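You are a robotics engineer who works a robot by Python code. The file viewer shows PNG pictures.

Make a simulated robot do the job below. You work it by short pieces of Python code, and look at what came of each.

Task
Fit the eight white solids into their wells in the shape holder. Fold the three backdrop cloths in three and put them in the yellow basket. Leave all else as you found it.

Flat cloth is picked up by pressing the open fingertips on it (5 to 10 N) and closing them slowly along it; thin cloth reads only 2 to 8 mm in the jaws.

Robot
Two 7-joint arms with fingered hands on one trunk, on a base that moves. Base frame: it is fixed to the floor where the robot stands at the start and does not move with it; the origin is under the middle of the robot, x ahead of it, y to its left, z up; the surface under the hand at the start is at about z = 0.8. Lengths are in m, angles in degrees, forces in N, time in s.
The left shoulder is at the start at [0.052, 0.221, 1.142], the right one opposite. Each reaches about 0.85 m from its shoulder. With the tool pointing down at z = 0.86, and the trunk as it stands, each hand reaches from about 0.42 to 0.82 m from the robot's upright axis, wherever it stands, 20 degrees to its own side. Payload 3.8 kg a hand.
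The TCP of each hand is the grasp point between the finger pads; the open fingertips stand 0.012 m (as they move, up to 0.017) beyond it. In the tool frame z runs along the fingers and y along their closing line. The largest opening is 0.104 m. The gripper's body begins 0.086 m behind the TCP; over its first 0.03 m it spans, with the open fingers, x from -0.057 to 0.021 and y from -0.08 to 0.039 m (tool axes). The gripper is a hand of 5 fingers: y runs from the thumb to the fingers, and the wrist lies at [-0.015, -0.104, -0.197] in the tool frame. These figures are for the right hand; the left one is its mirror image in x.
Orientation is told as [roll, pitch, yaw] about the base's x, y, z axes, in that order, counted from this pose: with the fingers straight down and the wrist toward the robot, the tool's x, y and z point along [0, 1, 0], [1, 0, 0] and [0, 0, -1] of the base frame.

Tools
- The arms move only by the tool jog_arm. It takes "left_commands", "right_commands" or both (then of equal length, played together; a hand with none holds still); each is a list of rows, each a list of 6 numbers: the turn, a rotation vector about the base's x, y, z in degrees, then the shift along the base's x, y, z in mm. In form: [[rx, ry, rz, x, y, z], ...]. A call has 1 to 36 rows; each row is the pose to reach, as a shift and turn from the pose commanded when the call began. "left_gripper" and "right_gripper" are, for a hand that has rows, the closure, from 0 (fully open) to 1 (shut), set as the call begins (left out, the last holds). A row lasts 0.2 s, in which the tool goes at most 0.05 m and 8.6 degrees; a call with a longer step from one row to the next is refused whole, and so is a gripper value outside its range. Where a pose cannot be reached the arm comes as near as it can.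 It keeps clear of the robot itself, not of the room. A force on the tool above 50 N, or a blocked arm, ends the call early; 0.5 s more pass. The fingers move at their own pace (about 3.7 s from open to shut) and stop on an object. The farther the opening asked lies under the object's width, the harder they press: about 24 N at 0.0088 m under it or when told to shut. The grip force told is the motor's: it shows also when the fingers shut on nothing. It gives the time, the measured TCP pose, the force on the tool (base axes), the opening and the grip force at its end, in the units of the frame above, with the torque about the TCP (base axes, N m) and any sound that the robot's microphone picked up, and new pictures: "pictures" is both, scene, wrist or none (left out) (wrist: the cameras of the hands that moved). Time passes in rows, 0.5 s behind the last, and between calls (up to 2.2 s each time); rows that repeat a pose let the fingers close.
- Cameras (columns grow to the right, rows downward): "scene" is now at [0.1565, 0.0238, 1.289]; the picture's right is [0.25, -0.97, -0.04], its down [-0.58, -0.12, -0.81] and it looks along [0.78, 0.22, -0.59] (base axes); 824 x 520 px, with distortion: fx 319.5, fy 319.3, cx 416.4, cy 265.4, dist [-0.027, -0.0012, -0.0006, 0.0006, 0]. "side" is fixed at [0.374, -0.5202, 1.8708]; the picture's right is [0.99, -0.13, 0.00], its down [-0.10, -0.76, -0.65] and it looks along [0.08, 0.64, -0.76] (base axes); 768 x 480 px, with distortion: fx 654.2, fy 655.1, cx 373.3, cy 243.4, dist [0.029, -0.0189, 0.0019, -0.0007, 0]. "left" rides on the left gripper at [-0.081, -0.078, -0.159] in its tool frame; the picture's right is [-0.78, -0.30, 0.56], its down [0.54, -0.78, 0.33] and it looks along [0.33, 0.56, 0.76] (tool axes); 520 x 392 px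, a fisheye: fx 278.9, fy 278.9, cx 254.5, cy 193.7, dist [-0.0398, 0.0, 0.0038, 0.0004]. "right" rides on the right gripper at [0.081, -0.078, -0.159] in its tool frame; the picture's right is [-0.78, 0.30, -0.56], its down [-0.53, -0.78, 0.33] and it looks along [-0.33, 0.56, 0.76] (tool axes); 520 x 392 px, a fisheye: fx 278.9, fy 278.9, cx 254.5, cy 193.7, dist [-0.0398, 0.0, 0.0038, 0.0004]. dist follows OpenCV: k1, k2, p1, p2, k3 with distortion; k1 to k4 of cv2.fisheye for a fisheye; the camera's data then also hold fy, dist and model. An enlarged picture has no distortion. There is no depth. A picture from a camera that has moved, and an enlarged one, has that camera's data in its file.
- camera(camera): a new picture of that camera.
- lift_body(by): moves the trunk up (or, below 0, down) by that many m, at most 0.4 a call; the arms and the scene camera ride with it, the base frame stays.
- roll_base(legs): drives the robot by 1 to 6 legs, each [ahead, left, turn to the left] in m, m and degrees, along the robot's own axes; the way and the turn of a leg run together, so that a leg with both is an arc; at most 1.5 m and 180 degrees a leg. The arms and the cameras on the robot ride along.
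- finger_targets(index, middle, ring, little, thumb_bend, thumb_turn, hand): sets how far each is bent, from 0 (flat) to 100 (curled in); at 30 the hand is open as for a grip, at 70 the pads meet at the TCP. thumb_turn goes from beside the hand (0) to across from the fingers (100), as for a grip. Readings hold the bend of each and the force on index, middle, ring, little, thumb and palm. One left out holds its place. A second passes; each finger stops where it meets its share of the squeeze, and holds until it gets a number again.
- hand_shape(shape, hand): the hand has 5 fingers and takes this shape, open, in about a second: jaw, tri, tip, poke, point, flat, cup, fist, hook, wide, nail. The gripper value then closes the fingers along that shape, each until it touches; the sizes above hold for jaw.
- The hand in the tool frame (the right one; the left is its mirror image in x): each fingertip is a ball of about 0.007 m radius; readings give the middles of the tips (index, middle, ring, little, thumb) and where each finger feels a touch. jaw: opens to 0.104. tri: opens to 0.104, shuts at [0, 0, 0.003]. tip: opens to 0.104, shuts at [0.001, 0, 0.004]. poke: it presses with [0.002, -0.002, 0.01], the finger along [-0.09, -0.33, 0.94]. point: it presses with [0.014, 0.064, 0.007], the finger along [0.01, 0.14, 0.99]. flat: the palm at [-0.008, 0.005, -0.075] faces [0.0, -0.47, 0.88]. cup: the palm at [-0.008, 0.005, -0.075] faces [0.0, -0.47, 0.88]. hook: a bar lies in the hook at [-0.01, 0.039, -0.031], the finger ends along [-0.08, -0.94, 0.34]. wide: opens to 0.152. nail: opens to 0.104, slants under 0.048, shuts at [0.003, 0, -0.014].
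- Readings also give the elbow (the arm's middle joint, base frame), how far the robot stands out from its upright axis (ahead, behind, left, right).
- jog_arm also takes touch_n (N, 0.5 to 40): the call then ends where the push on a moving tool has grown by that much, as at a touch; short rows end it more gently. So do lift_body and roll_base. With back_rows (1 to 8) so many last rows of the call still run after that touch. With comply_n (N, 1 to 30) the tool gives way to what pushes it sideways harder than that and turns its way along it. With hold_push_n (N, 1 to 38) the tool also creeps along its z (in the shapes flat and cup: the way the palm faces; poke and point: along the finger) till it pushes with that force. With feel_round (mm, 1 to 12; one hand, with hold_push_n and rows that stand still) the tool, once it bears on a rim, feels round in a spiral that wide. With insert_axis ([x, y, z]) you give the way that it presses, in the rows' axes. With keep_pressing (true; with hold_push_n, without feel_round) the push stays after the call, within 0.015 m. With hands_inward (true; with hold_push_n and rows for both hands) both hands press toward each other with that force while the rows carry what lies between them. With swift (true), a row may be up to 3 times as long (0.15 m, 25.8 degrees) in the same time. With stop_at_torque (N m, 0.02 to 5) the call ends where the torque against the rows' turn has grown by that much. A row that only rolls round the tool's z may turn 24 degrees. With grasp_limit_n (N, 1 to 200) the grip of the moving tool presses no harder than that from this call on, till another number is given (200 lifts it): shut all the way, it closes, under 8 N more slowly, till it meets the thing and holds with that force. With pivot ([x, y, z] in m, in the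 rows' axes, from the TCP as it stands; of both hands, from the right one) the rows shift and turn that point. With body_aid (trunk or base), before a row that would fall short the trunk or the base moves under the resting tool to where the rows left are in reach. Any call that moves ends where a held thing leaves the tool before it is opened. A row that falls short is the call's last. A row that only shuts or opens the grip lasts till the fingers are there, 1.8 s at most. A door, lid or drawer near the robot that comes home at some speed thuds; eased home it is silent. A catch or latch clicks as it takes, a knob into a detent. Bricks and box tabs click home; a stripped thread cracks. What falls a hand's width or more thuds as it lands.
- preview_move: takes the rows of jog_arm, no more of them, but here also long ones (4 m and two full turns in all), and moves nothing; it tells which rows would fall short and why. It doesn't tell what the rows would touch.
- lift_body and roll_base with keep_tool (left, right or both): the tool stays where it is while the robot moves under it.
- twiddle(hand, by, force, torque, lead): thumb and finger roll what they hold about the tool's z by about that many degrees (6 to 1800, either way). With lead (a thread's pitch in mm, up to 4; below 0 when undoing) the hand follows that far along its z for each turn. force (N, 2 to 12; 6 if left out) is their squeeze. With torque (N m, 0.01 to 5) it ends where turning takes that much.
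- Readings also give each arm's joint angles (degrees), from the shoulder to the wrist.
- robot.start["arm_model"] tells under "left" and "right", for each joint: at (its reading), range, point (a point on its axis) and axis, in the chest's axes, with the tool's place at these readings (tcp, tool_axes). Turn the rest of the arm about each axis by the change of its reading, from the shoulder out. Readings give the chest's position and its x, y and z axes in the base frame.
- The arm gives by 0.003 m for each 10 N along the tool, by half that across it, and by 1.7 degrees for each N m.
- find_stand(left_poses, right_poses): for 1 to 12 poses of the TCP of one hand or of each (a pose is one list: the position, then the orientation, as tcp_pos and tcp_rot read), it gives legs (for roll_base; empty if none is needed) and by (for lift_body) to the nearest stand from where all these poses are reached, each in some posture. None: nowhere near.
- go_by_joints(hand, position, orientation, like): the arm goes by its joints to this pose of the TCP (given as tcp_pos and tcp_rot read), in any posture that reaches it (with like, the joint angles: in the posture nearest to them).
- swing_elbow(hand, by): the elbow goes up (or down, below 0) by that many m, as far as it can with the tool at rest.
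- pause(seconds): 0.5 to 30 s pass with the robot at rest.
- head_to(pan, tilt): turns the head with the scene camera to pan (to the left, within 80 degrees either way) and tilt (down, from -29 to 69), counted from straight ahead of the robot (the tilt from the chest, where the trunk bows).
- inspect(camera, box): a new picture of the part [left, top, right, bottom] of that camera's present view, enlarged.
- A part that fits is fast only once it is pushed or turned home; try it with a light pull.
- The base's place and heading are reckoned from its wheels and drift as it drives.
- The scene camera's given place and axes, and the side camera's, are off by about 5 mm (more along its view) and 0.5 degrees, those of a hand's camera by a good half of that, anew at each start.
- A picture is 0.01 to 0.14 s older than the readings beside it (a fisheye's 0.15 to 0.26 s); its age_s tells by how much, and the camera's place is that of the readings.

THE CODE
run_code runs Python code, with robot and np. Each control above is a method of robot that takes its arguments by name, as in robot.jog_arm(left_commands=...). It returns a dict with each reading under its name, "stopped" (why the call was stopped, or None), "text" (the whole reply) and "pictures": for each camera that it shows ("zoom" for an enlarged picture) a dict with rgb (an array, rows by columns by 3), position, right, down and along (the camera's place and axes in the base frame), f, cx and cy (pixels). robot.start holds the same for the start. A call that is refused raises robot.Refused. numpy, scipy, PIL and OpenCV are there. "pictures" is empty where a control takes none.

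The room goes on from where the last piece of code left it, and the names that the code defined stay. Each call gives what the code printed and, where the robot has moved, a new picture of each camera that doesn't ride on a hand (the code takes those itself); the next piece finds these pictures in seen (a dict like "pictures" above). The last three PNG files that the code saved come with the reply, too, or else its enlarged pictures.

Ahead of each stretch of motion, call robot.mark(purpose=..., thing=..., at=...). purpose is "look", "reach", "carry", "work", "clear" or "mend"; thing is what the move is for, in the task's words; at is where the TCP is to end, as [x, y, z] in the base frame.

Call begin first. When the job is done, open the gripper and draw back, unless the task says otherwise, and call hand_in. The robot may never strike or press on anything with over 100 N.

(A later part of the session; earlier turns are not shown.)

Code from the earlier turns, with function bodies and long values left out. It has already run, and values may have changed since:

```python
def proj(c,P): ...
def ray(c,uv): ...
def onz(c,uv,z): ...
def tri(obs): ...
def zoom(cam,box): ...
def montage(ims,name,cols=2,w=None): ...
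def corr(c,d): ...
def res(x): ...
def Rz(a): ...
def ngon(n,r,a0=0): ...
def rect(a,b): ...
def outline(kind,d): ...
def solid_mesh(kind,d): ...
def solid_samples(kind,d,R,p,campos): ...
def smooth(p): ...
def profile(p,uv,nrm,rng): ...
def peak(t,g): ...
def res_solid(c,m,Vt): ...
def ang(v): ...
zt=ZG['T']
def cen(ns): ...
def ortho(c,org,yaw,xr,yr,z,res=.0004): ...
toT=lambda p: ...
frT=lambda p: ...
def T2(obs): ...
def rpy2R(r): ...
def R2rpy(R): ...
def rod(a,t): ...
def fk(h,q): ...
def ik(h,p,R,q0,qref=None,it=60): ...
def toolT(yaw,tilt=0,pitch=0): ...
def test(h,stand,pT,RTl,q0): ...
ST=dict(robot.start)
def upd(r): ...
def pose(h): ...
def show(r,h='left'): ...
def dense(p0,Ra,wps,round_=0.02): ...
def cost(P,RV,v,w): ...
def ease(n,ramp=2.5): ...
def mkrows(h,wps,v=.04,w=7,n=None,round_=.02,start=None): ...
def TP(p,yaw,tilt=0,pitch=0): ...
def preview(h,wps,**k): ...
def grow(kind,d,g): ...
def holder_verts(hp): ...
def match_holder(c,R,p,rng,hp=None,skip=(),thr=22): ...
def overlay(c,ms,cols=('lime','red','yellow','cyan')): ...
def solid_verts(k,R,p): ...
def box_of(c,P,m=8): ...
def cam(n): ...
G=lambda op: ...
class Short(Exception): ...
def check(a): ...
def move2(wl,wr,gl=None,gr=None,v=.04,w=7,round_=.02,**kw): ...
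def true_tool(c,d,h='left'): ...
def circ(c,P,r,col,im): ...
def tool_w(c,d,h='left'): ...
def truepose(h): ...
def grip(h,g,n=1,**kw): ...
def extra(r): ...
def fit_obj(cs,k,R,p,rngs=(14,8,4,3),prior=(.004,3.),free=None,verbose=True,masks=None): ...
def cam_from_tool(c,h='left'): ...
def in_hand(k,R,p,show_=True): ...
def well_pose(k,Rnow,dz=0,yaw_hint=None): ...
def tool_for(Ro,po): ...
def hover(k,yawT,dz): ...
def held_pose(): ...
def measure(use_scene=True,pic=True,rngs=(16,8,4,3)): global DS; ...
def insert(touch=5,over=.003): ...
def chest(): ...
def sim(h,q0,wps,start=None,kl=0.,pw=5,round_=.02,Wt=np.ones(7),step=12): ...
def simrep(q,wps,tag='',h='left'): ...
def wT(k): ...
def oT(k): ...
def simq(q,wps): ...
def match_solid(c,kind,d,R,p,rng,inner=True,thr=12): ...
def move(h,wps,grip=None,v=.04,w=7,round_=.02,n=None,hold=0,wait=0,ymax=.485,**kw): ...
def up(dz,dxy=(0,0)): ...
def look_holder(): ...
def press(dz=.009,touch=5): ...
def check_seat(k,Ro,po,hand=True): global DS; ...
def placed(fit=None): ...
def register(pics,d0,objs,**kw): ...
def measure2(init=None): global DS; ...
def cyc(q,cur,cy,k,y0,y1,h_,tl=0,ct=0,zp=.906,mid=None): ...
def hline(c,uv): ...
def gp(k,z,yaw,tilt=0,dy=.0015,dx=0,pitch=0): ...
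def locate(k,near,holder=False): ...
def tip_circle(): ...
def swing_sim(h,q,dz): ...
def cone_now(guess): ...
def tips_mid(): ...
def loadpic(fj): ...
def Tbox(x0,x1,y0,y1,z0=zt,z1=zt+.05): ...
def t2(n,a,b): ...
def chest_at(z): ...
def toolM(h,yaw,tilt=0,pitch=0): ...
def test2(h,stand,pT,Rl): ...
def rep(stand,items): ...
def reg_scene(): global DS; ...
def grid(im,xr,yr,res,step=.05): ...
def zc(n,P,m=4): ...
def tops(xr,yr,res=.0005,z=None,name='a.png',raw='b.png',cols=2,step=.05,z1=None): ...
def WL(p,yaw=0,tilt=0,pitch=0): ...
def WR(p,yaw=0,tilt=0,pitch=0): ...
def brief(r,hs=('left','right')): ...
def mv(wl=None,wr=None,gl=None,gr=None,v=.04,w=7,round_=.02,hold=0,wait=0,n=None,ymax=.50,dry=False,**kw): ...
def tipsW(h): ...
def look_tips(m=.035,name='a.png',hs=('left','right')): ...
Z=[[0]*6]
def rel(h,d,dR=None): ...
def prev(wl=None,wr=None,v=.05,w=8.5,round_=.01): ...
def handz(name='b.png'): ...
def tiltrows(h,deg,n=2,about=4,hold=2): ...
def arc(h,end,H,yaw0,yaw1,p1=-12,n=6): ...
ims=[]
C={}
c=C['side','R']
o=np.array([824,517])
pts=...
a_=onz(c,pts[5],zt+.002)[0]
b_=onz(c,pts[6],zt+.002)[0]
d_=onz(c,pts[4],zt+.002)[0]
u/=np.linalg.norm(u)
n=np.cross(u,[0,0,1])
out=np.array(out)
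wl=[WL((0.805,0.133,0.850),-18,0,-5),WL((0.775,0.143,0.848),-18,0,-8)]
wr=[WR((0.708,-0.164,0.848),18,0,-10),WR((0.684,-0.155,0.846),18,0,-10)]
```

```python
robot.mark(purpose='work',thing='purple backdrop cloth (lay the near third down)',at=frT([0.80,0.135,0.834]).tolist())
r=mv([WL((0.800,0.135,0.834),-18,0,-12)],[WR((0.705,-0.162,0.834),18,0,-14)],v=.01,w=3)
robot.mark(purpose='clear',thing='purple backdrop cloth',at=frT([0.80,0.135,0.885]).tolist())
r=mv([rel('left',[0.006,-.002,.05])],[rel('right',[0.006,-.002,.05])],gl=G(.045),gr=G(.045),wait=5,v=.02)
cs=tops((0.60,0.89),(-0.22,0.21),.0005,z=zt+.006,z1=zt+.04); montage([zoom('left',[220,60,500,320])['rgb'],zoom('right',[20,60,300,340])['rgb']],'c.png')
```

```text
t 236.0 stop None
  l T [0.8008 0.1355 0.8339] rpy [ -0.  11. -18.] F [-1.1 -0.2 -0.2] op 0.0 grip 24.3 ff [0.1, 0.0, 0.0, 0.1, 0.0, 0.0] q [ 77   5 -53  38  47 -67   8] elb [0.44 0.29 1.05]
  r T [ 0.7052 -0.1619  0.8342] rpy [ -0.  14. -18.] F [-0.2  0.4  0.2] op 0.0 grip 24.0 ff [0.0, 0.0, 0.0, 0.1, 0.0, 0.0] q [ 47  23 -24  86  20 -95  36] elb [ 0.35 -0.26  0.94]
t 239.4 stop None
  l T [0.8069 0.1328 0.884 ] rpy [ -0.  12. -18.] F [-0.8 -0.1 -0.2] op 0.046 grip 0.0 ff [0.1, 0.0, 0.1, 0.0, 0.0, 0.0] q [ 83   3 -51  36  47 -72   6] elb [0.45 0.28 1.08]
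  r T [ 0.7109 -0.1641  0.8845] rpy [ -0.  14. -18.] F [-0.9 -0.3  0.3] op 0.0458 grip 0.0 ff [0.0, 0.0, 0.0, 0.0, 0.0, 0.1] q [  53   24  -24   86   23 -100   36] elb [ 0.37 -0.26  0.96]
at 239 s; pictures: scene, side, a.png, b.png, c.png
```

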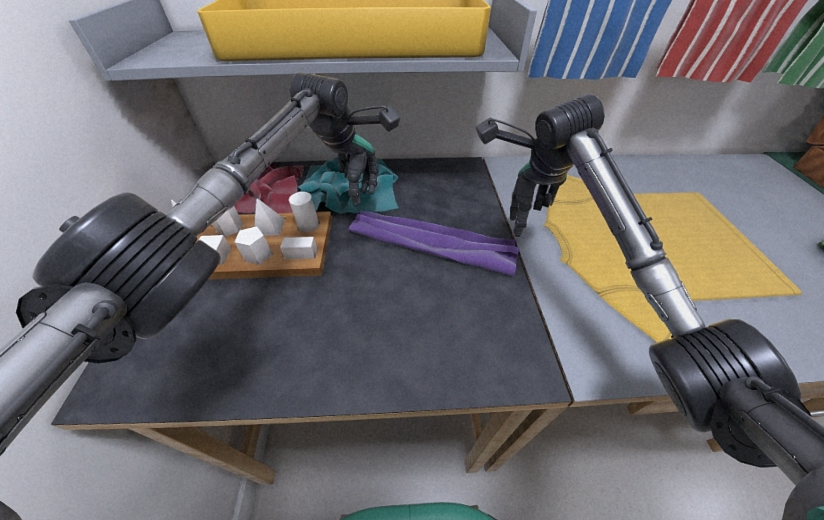

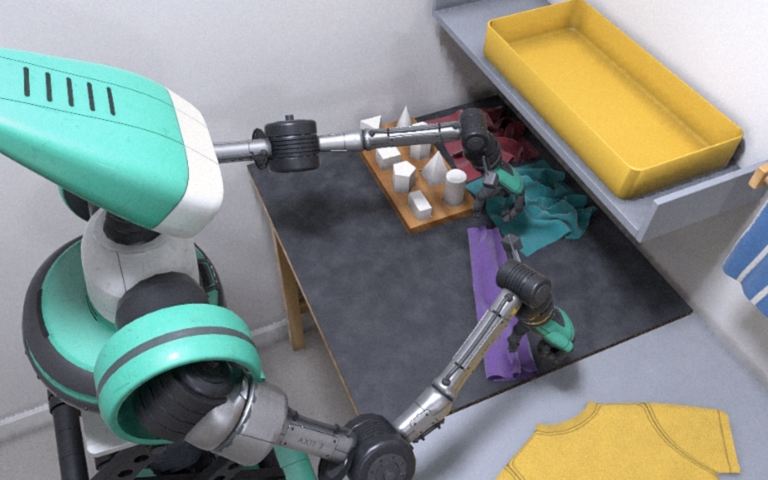

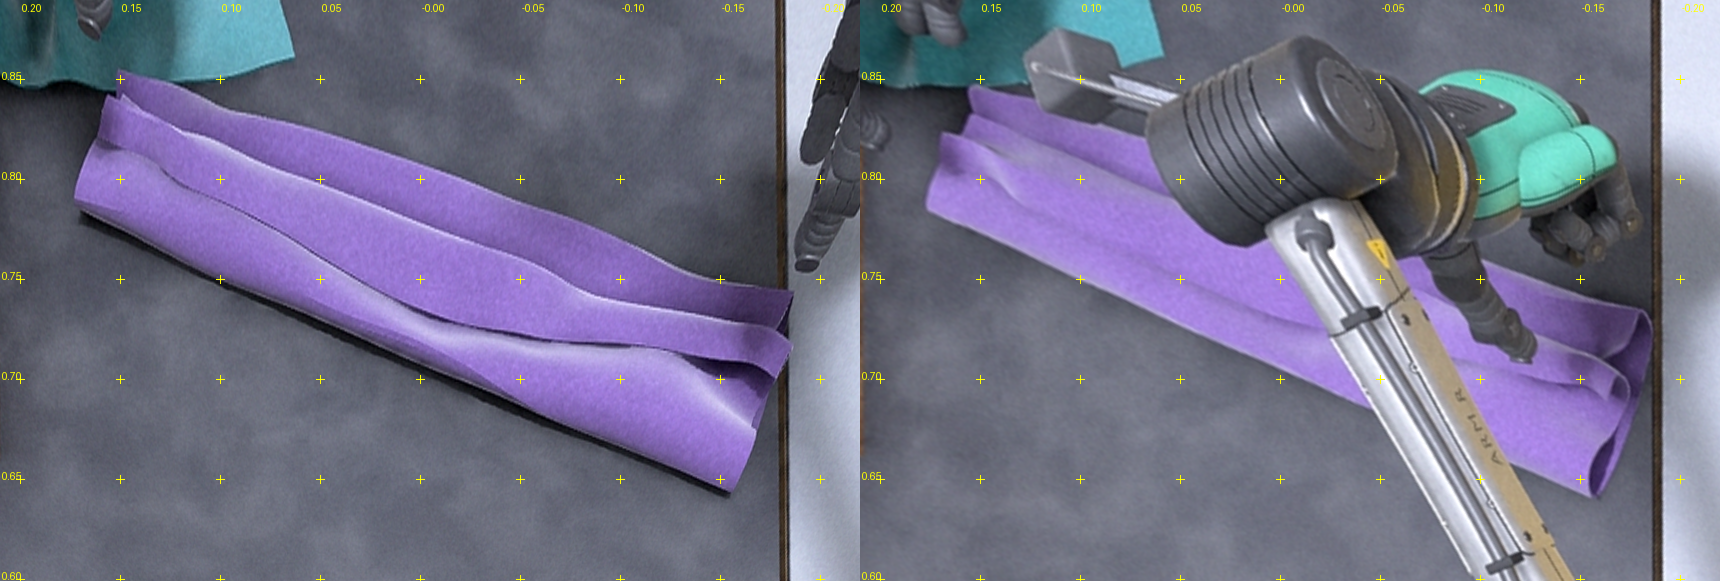

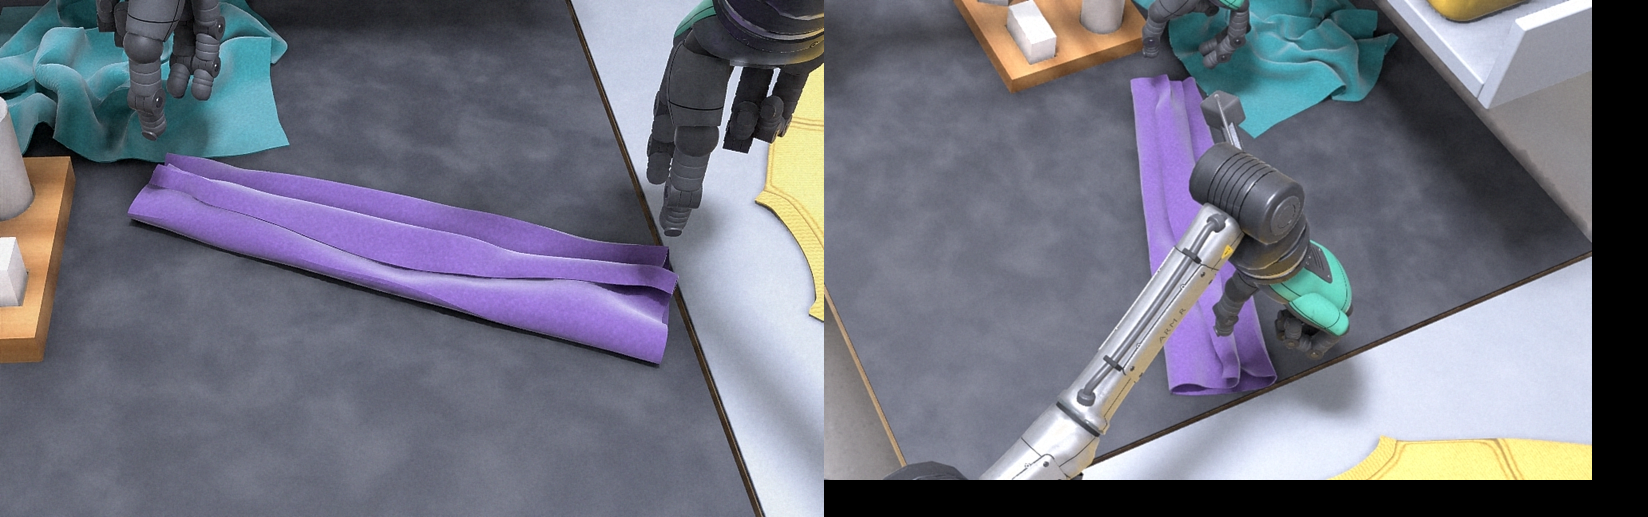

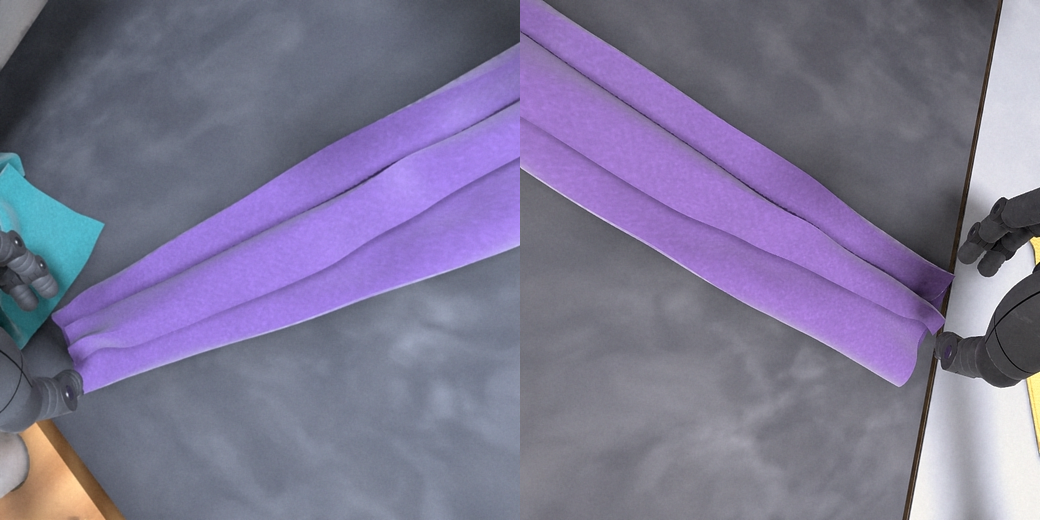

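```python
ims=[]; C={}
for n in ('scene','side'):
    for k,P in (('L',Tbox(.77,.86,.10,.19,zt,zt+.03)),('R',Tbox(.635,.745,-.20,-.13,zt,zt+.03))): C[n,k]=zc(n,P); ims.append(C[n,k]['rgb'])
montage(ims,'a.png')
C['left']=zoom('left',[215,205,335,300]); C['right']=zoom('right',[185,185,305,290]); montage([C['left']['rgb'],C['right']['rgb']],'b.png')
```

```text
at 239 s; pictures: a.png, b.png
```

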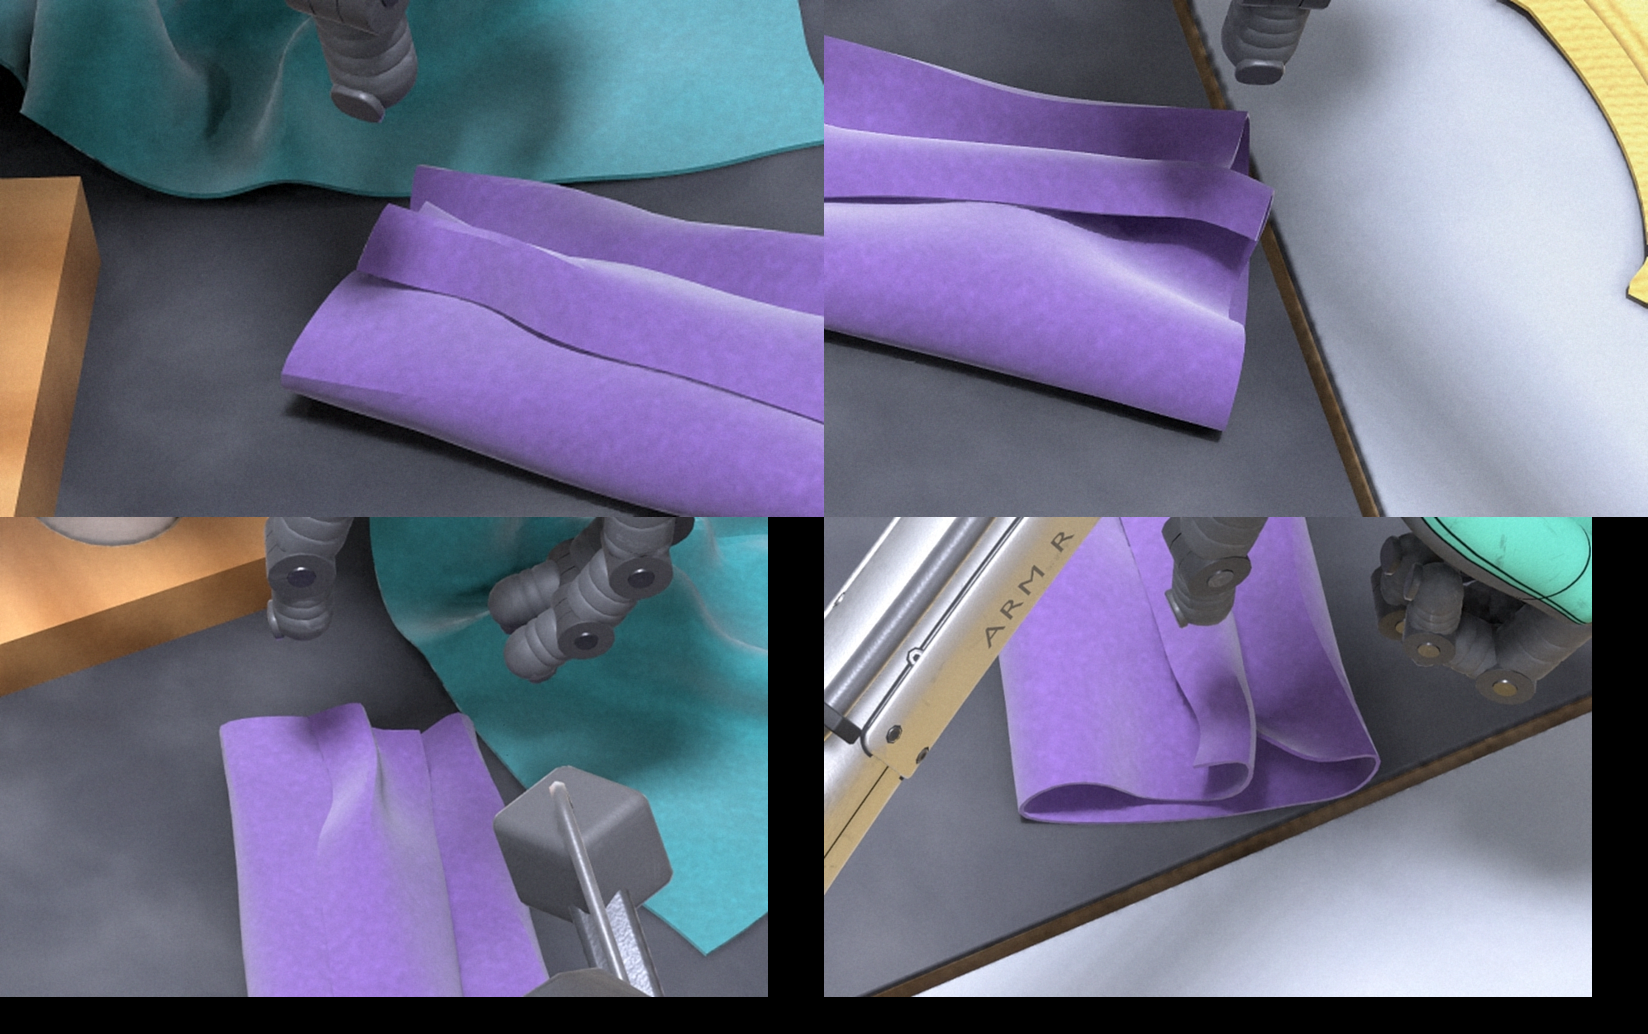

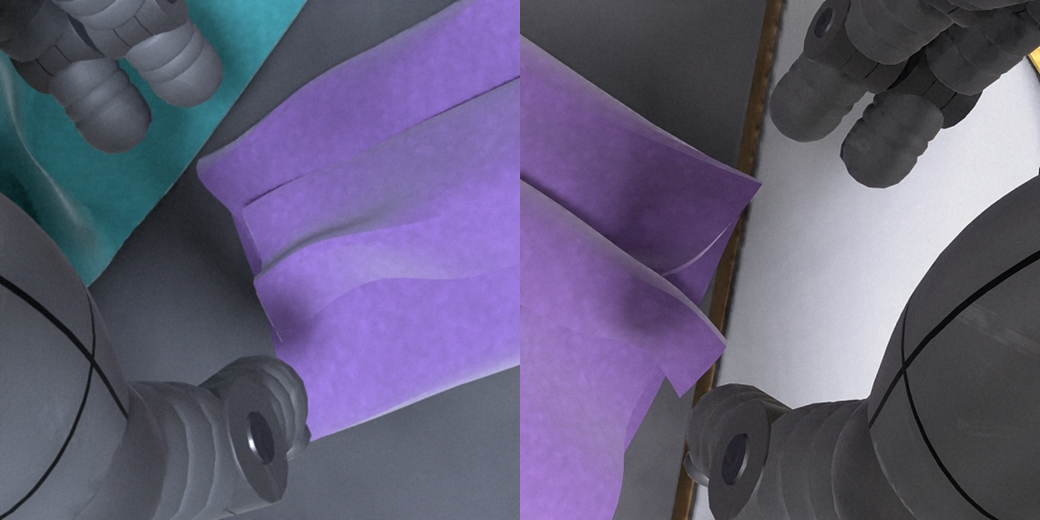

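```python
def t2(k,a,b):
    oa=np.array([0 if k=='L' else 824,0]); ob=np.array([0 if k=='L' else 824,517]); p,e=tri([(C['scene',k],np.array(a)-oa),(C['side',k],np.array(b)-ob)]); return (toT(p)-[0,0,zt]).round(4),e
for nm,k,a,b in [('R corner','R',(1256,241),(1194,767)),('R crease','R',(1273,189),(1250,768)),('R far','R',(1249,112),(1375,757)),('R near','R',(1223,430),(1021,812)),('R hump','R',(1244,326),(1100,785)),
  ('L corner','L',(357,271),(309,718)),('L ridge','L',(389,205),(360,705)),('L crease','L',(426,202),(420,730)),('L far','L',(416,166),(465,714)),('L near','L',(281,380),(221,722))]: print(nm,*t2(k,a,b))
```

```text
R corner [ 0.6835 -0.17    0.0224] [np.float64(1.3), np.float64(1.3)]
R crease [ 0.6959 -0.1767  0.0254] [np.float64(1.9), np.float64(1.9)]
R far [ 0.7318 -0.1828  0.0155] [np.float64(1.8), np.float64(1.8)]
R near [ 0.643  -0.1564  0.0052] [np.float64(1.3), np.float64(1.3)]
R hump [ 0.661  -0.1628  0.0183] [np.float64(1.9), np.float64(1.9)]
L corner [0.7987 0.1561 0.0242] [np.float64(0.4), np.float64(0.4)]
L ridge [0.8093 0.1498 0.0315] [np.float64(0.5), np.float64(0.5)]
L crease [0.8272 0.1456 0.0178] [np.float64(0.4), np.float64(0.4)]
L far [0.8437 0.1491 0.0137] [np.float64(0.7), np.float64(0.7)]
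L near [0.7822 0.1715 0.0125] [np.float64(0.7), np.float64(0.7)]
at 239 s; pictures: none, as the robot has not moved
```

```python
robot.mark(purpose='mend',thing='purple backdrop cloth (turned-back hem)',at=frT([0.806,0.140,zt+.029]).tolist())
r=mv([WL((0.806,0.140,zt+.045),-20,0,-2),WL((0.806,0.140,zt+.028),-20,0,0)],[WR((0.697,-0.158,zt+.045),18,0,-2),WR((0.697,-0.158,zt+.0265),18,0,0)],gl=G(.024),gr=G(.028),v=.015,w=4,round_=.005)
look_tips(); handz()
```

```text
t 241.2 stop None
  l T [0.8052 0.1408 0.8298] rpy [  0.   0. -20.] F [-0.6 -0.   0.8] op 0.023 grip 0.0 ff [0.0, 0.0, 0.0, 0.1, 0.1, 0.1] q [ 70  15 -54  57  44 -59  12] elb [0.42 0.34 1.01]
  r T [ 0.6962 -0.1575  0.8274] rpy [  0.   0. -18.] F [-0.3 -0.   0.2] op 0.0262 grip 0.1 ff [0.1, 0.0, 0.1, 0.1, 0.0, 0.0] q [ 38  28 -26 100  12 -86  44] elb [ 0.31 -0.28  0.92]
at 241 s; pictures: scene, side, a.png, b.png
```

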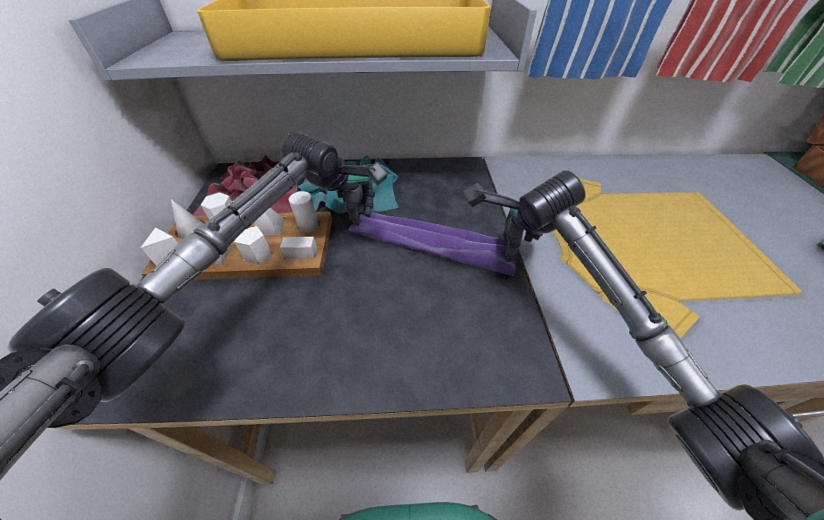

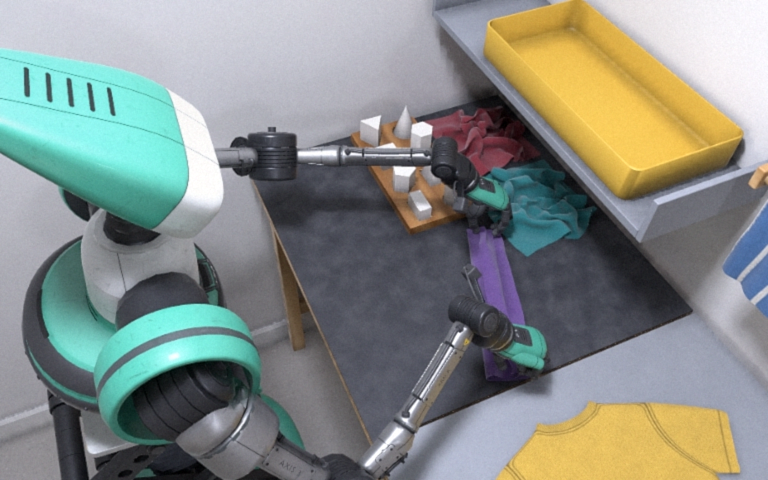

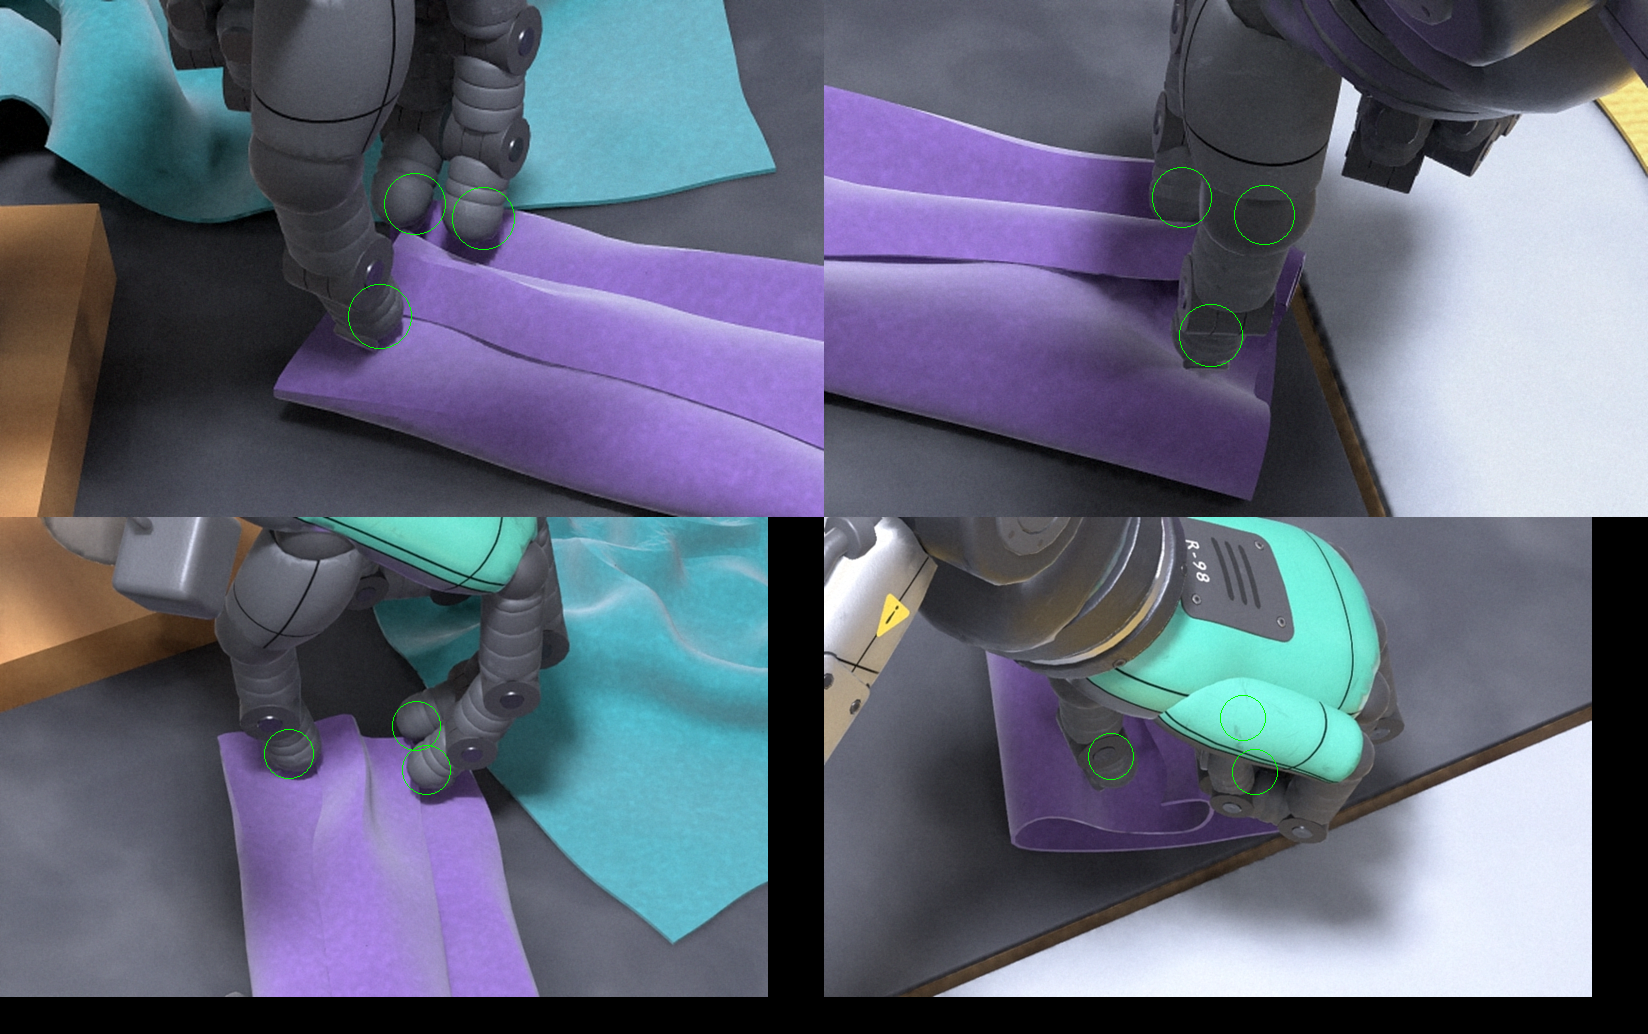

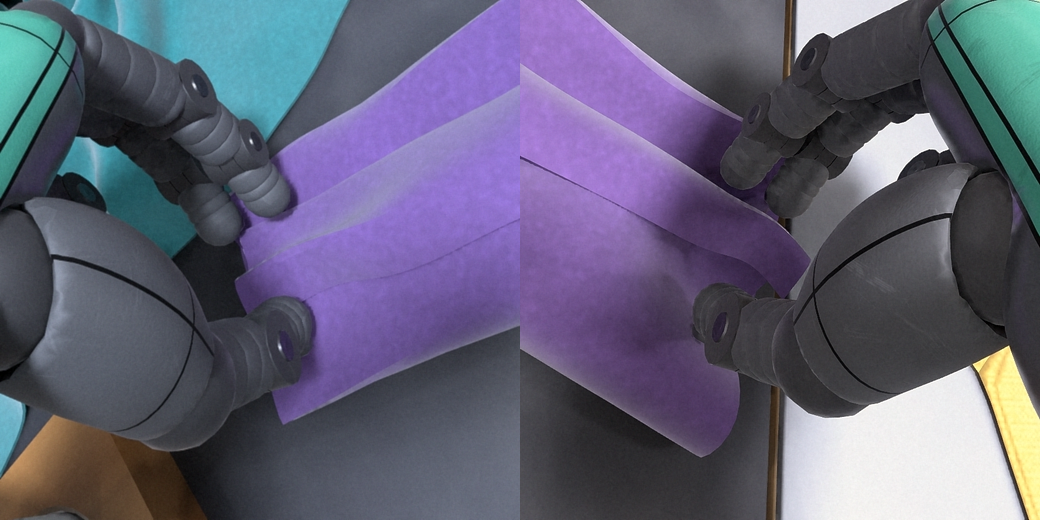

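```python
r=mv([rel('left',[-.001,-.004,-.002])],[rel('right',[0,0,-.001])],gl=1.,gr=1.,n=2,hold=5)
print(ST['left_fingertips'],ST['right_fingertips'])
look_tips(); handz()
```

```text
t 243.2 stop None
  l T [0.8045 0.1362 0.8275] rpy [  0.   0. -20.] F [-0.3 -0.   0.7] op 0.0 grip 24.4 ff [0.1, 0.1, 0.0, 0.1, 0.0, 0.1] q [ 69  14 -54  57  43 -59  13] elb [0.42 0.33 1.01]
  r T [ 0.6968 -0.1577  0.8267] rpy [  0.   0. -18.] F [-0.4 -0.1  0.5] op 0.0 grip 24.2 ff [0.0, 0.0, 0.0, 0.1, 0.0, 0.1] q [ 38  28 -26  99  12 -86  44] elb [ 0.31 -0.28  0.92]
[[-0.0084, -0.0014, 0.0029], [0.0096, 0.0009, 0.0034], [0.025, -0.0072, -0.0588], [0.0366, -0.0067, -0.0654], [-0.0002, 0.0011, 0.0031]] [[0.0106, 0.0006, 0.0038], [-0.0093, 0.0001, 0.0025], [-0.0246, -0.0074, -0.0587], [-0.0357, -0.0075, -0.0648], [0.0008, -0.0071, 0.0038]]
at 243 s; pictures: scene, side, a.png, b.png
```

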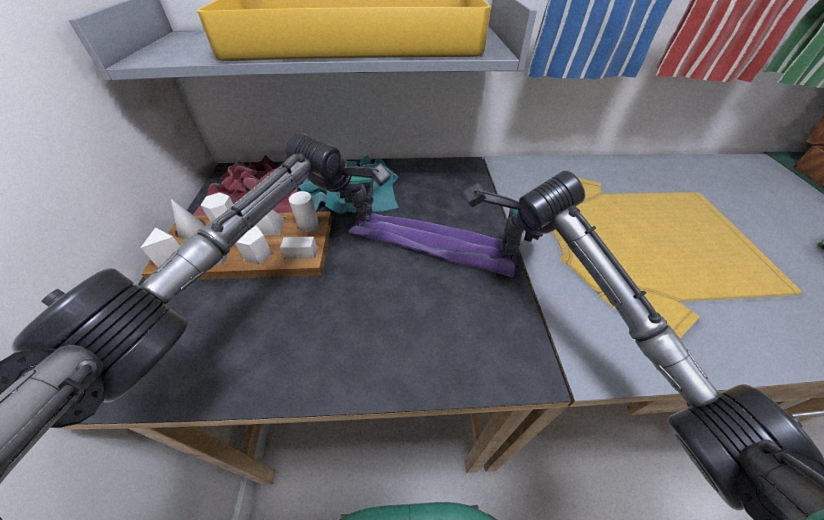

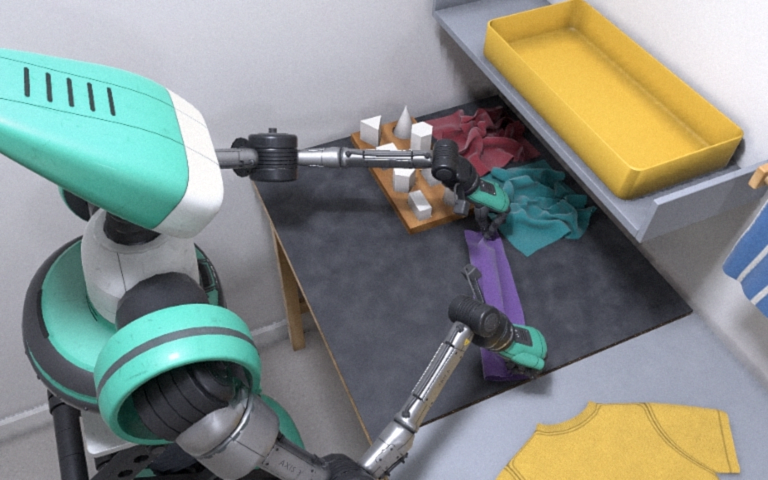

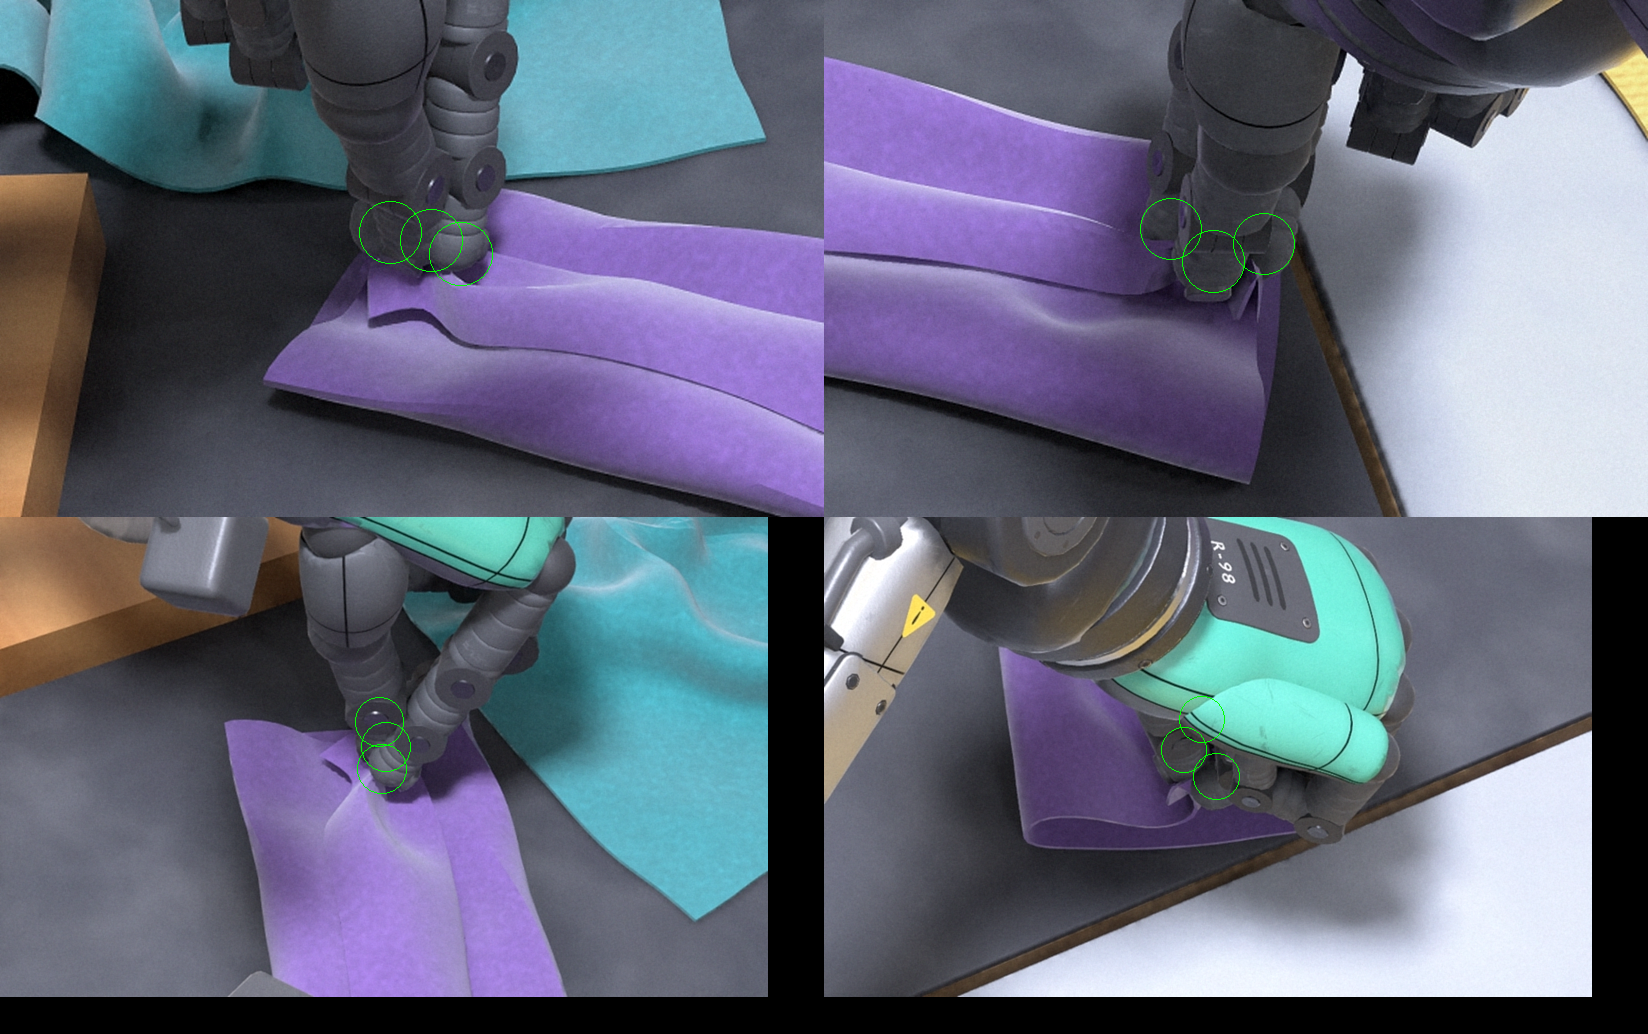

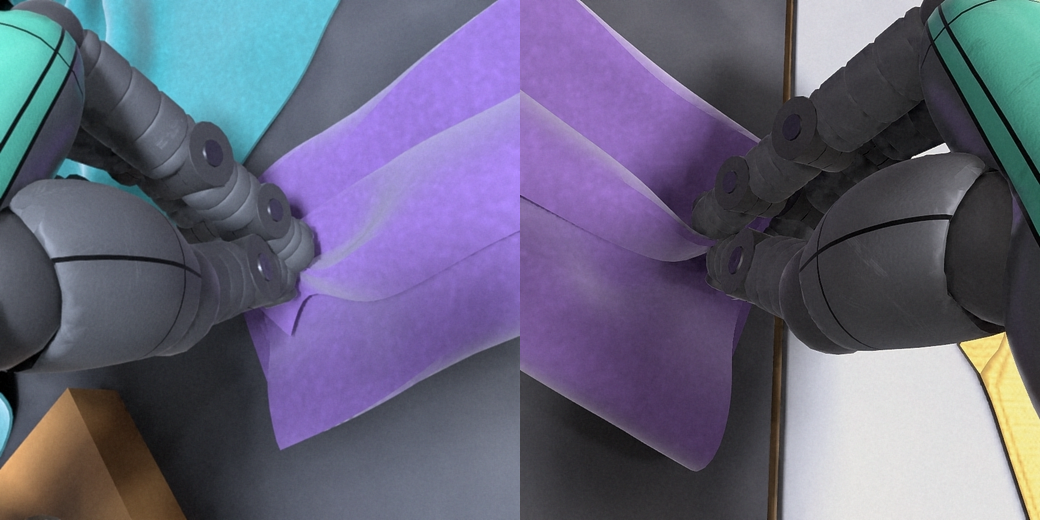

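```python
r=mv([rel('left',[-.018,.006,.026])],[rel('right',[-.018,.006,.026])],v=.012)
look_tips(); handz()
```

```text
t 244.9 stop None
  l T [0.7861 0.1424 0.8535] rpy [  0.   0. -20.] F [-0.3  0.1  0.1] op 0.0 grip 9.6 ff [0.0, 0.0, 0.1, 0.0, 0.0, 0.0] q [ 68  19 -53  67  43 -64  16] elb [0.41 0.36 1.01]
  r T [ 0.6788 -0.1514  0.8523] rpy [  0.   0. -18.] F [-0.1 -0.1  0.3] op 0.0 grip 23.7 ff [0.0, 0.0, 0.0, 0.0, 0.0, 0.0] q [ 37  28 -25 106  13 -92  44] elb [ 0.31 -0.29  0.92]
at 247 s; pictures: scene, side, a.png, b.png
```

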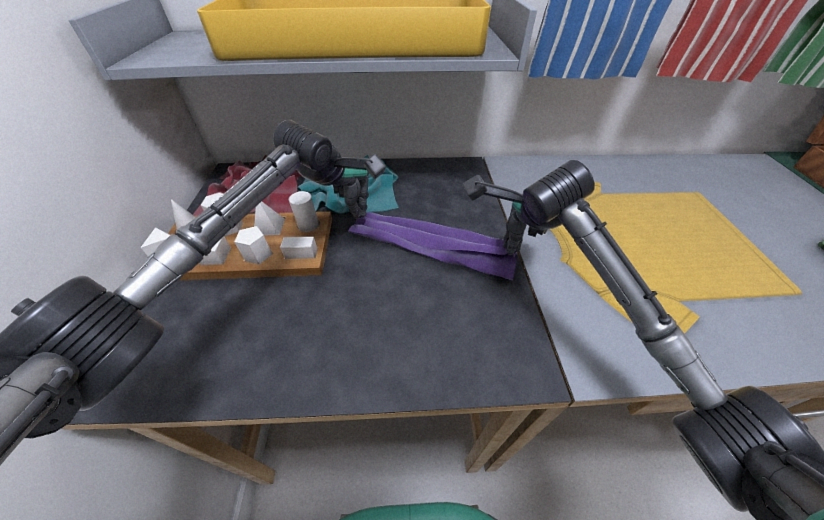

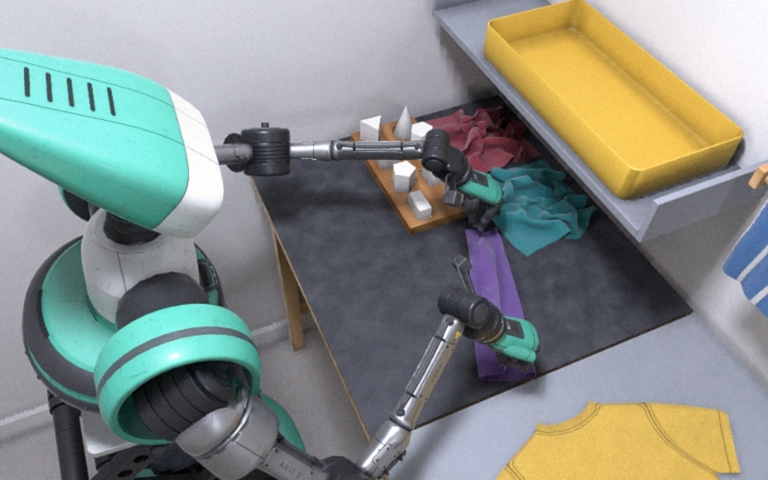

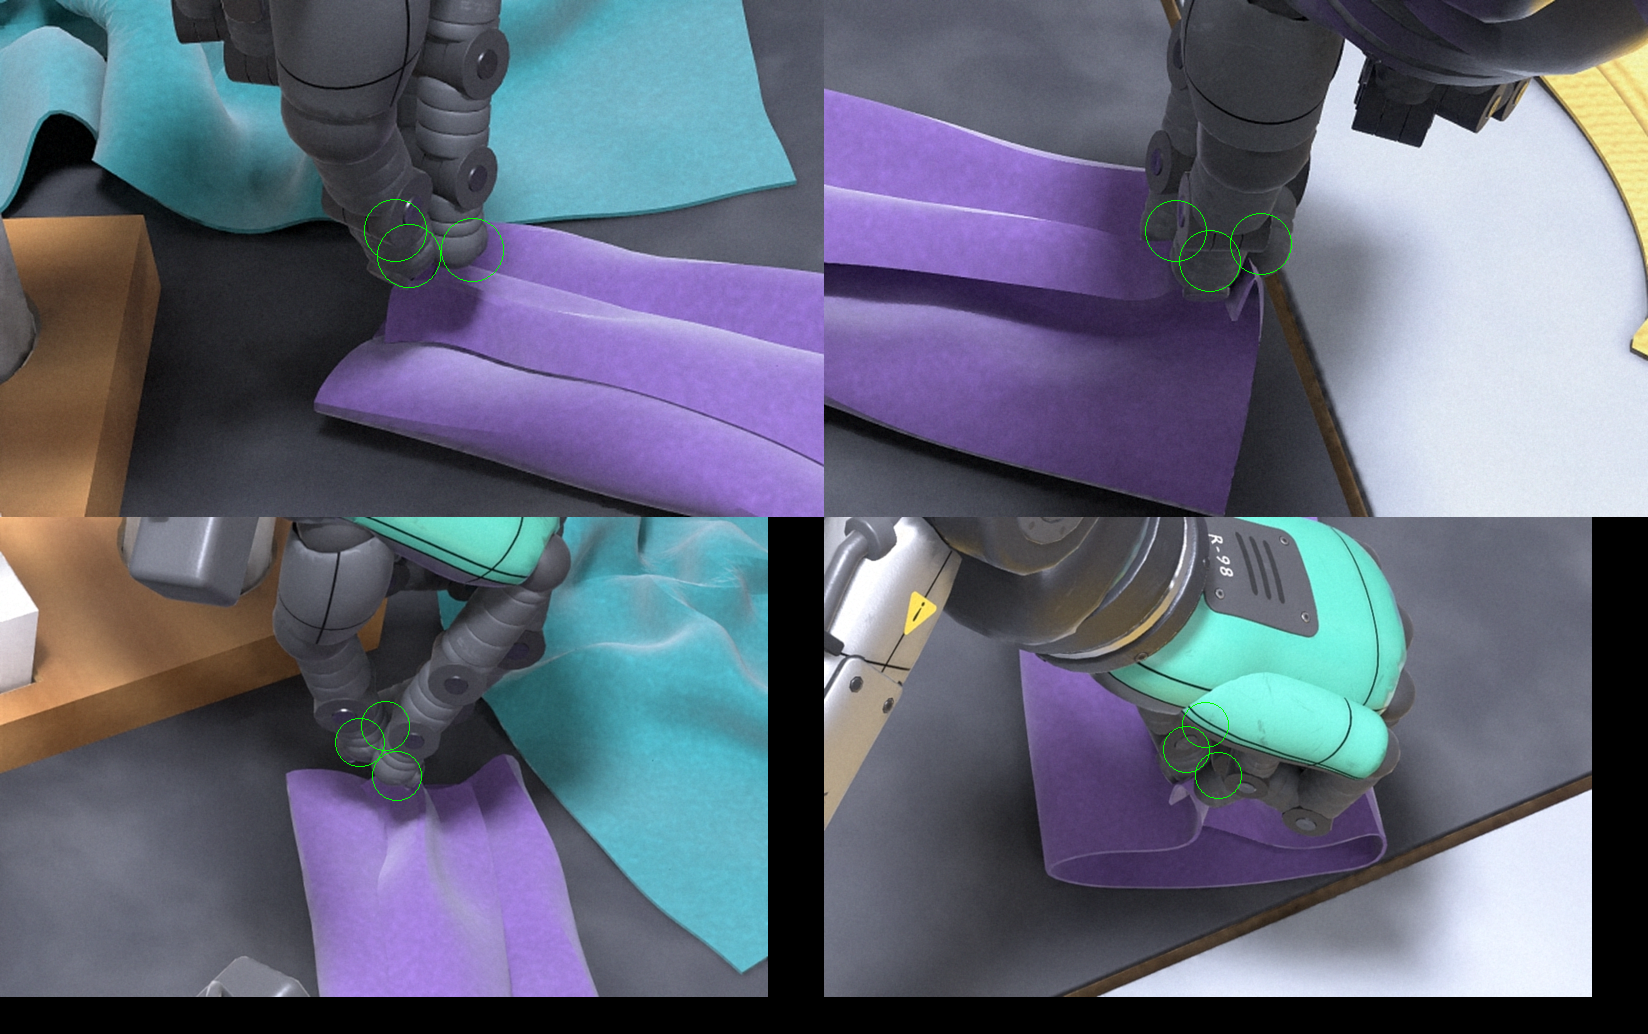

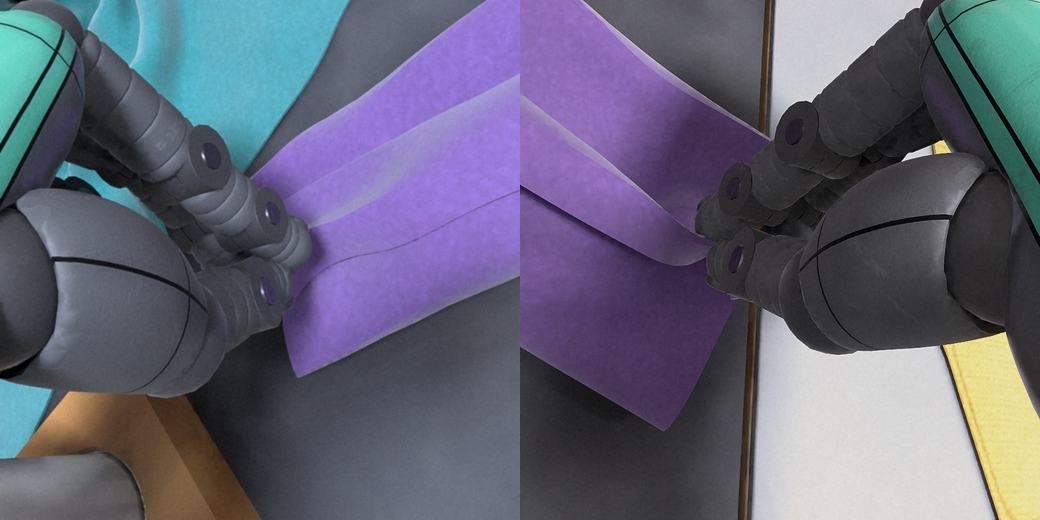

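```python
cs=tops((0.74,0.87),(0.05,0.19),.0002,z=zt+.02,z1=zt+.04,raw=None,step=.02)
```

```text
at 247 s; pictures: a.png
```

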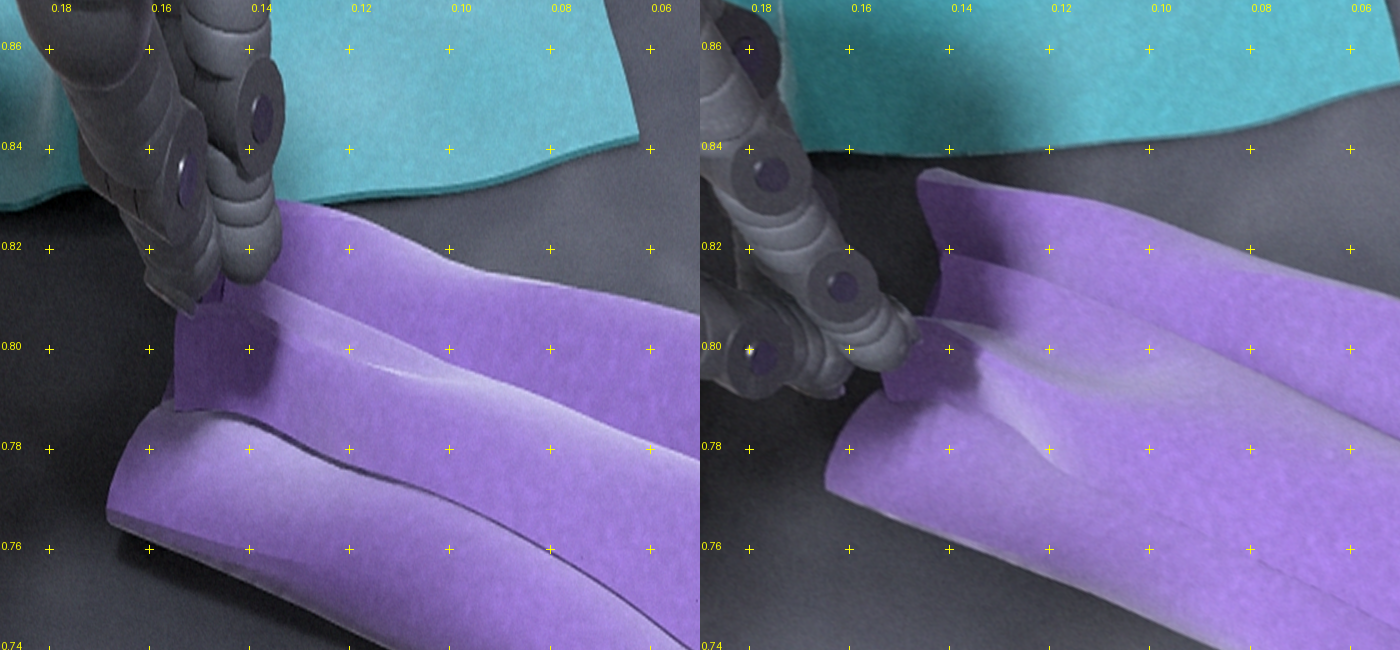

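```python
r=mv([WL((0.797,0.130,zt+.048),-22,0,0),WL((0.799,0.128,zt+.021),-22,0,0)],None,gl=G(.031),v=.012,wait=3,round_=.004)
r=upd(robot.jog_arm(left_commands=Z*7,left_gripper=1.)); brief(r,['left']); print(ST['left_fingertips'])
look_tips(hs=('left',)); handz()
```

```text
t 249.7 stop None
  l T [0.7995 0.128  0.8225] rpy [ -0.  -0. -22.] F [-0.6 -0.   0.4] op 0.0315 grip 0.1 ff [0.0, 0.1, 0.1, 0.0, 0.0, 0.1] q [ 68  14 -53  58  43 -58  11] elb [0.42 0.33 1.01]
t 252.8 stop None
  l T [0.7996 0.1279 0.8228] rpy [ -0.  -0. -22.] F [-0.8 -0.2  0.4] op 0.0 grip 24.2 ff [0.0, 0.1, 0.1, 0.0, 0.1, 0.1] q [ 68  14 -53  58  43 -58  11] elb [0.42 0.33 1.01]
[[-0.0072, 0.0017, 0.0038], [0.0094, 0.0018, 0.0042], [0.0245, -0.005, -0.0652], [0.0371, -0.0059, -0.0701], [0.0012, -0.01, 0.0044]]
at 253 s; pictures: scene, side, a.png, b.png
```

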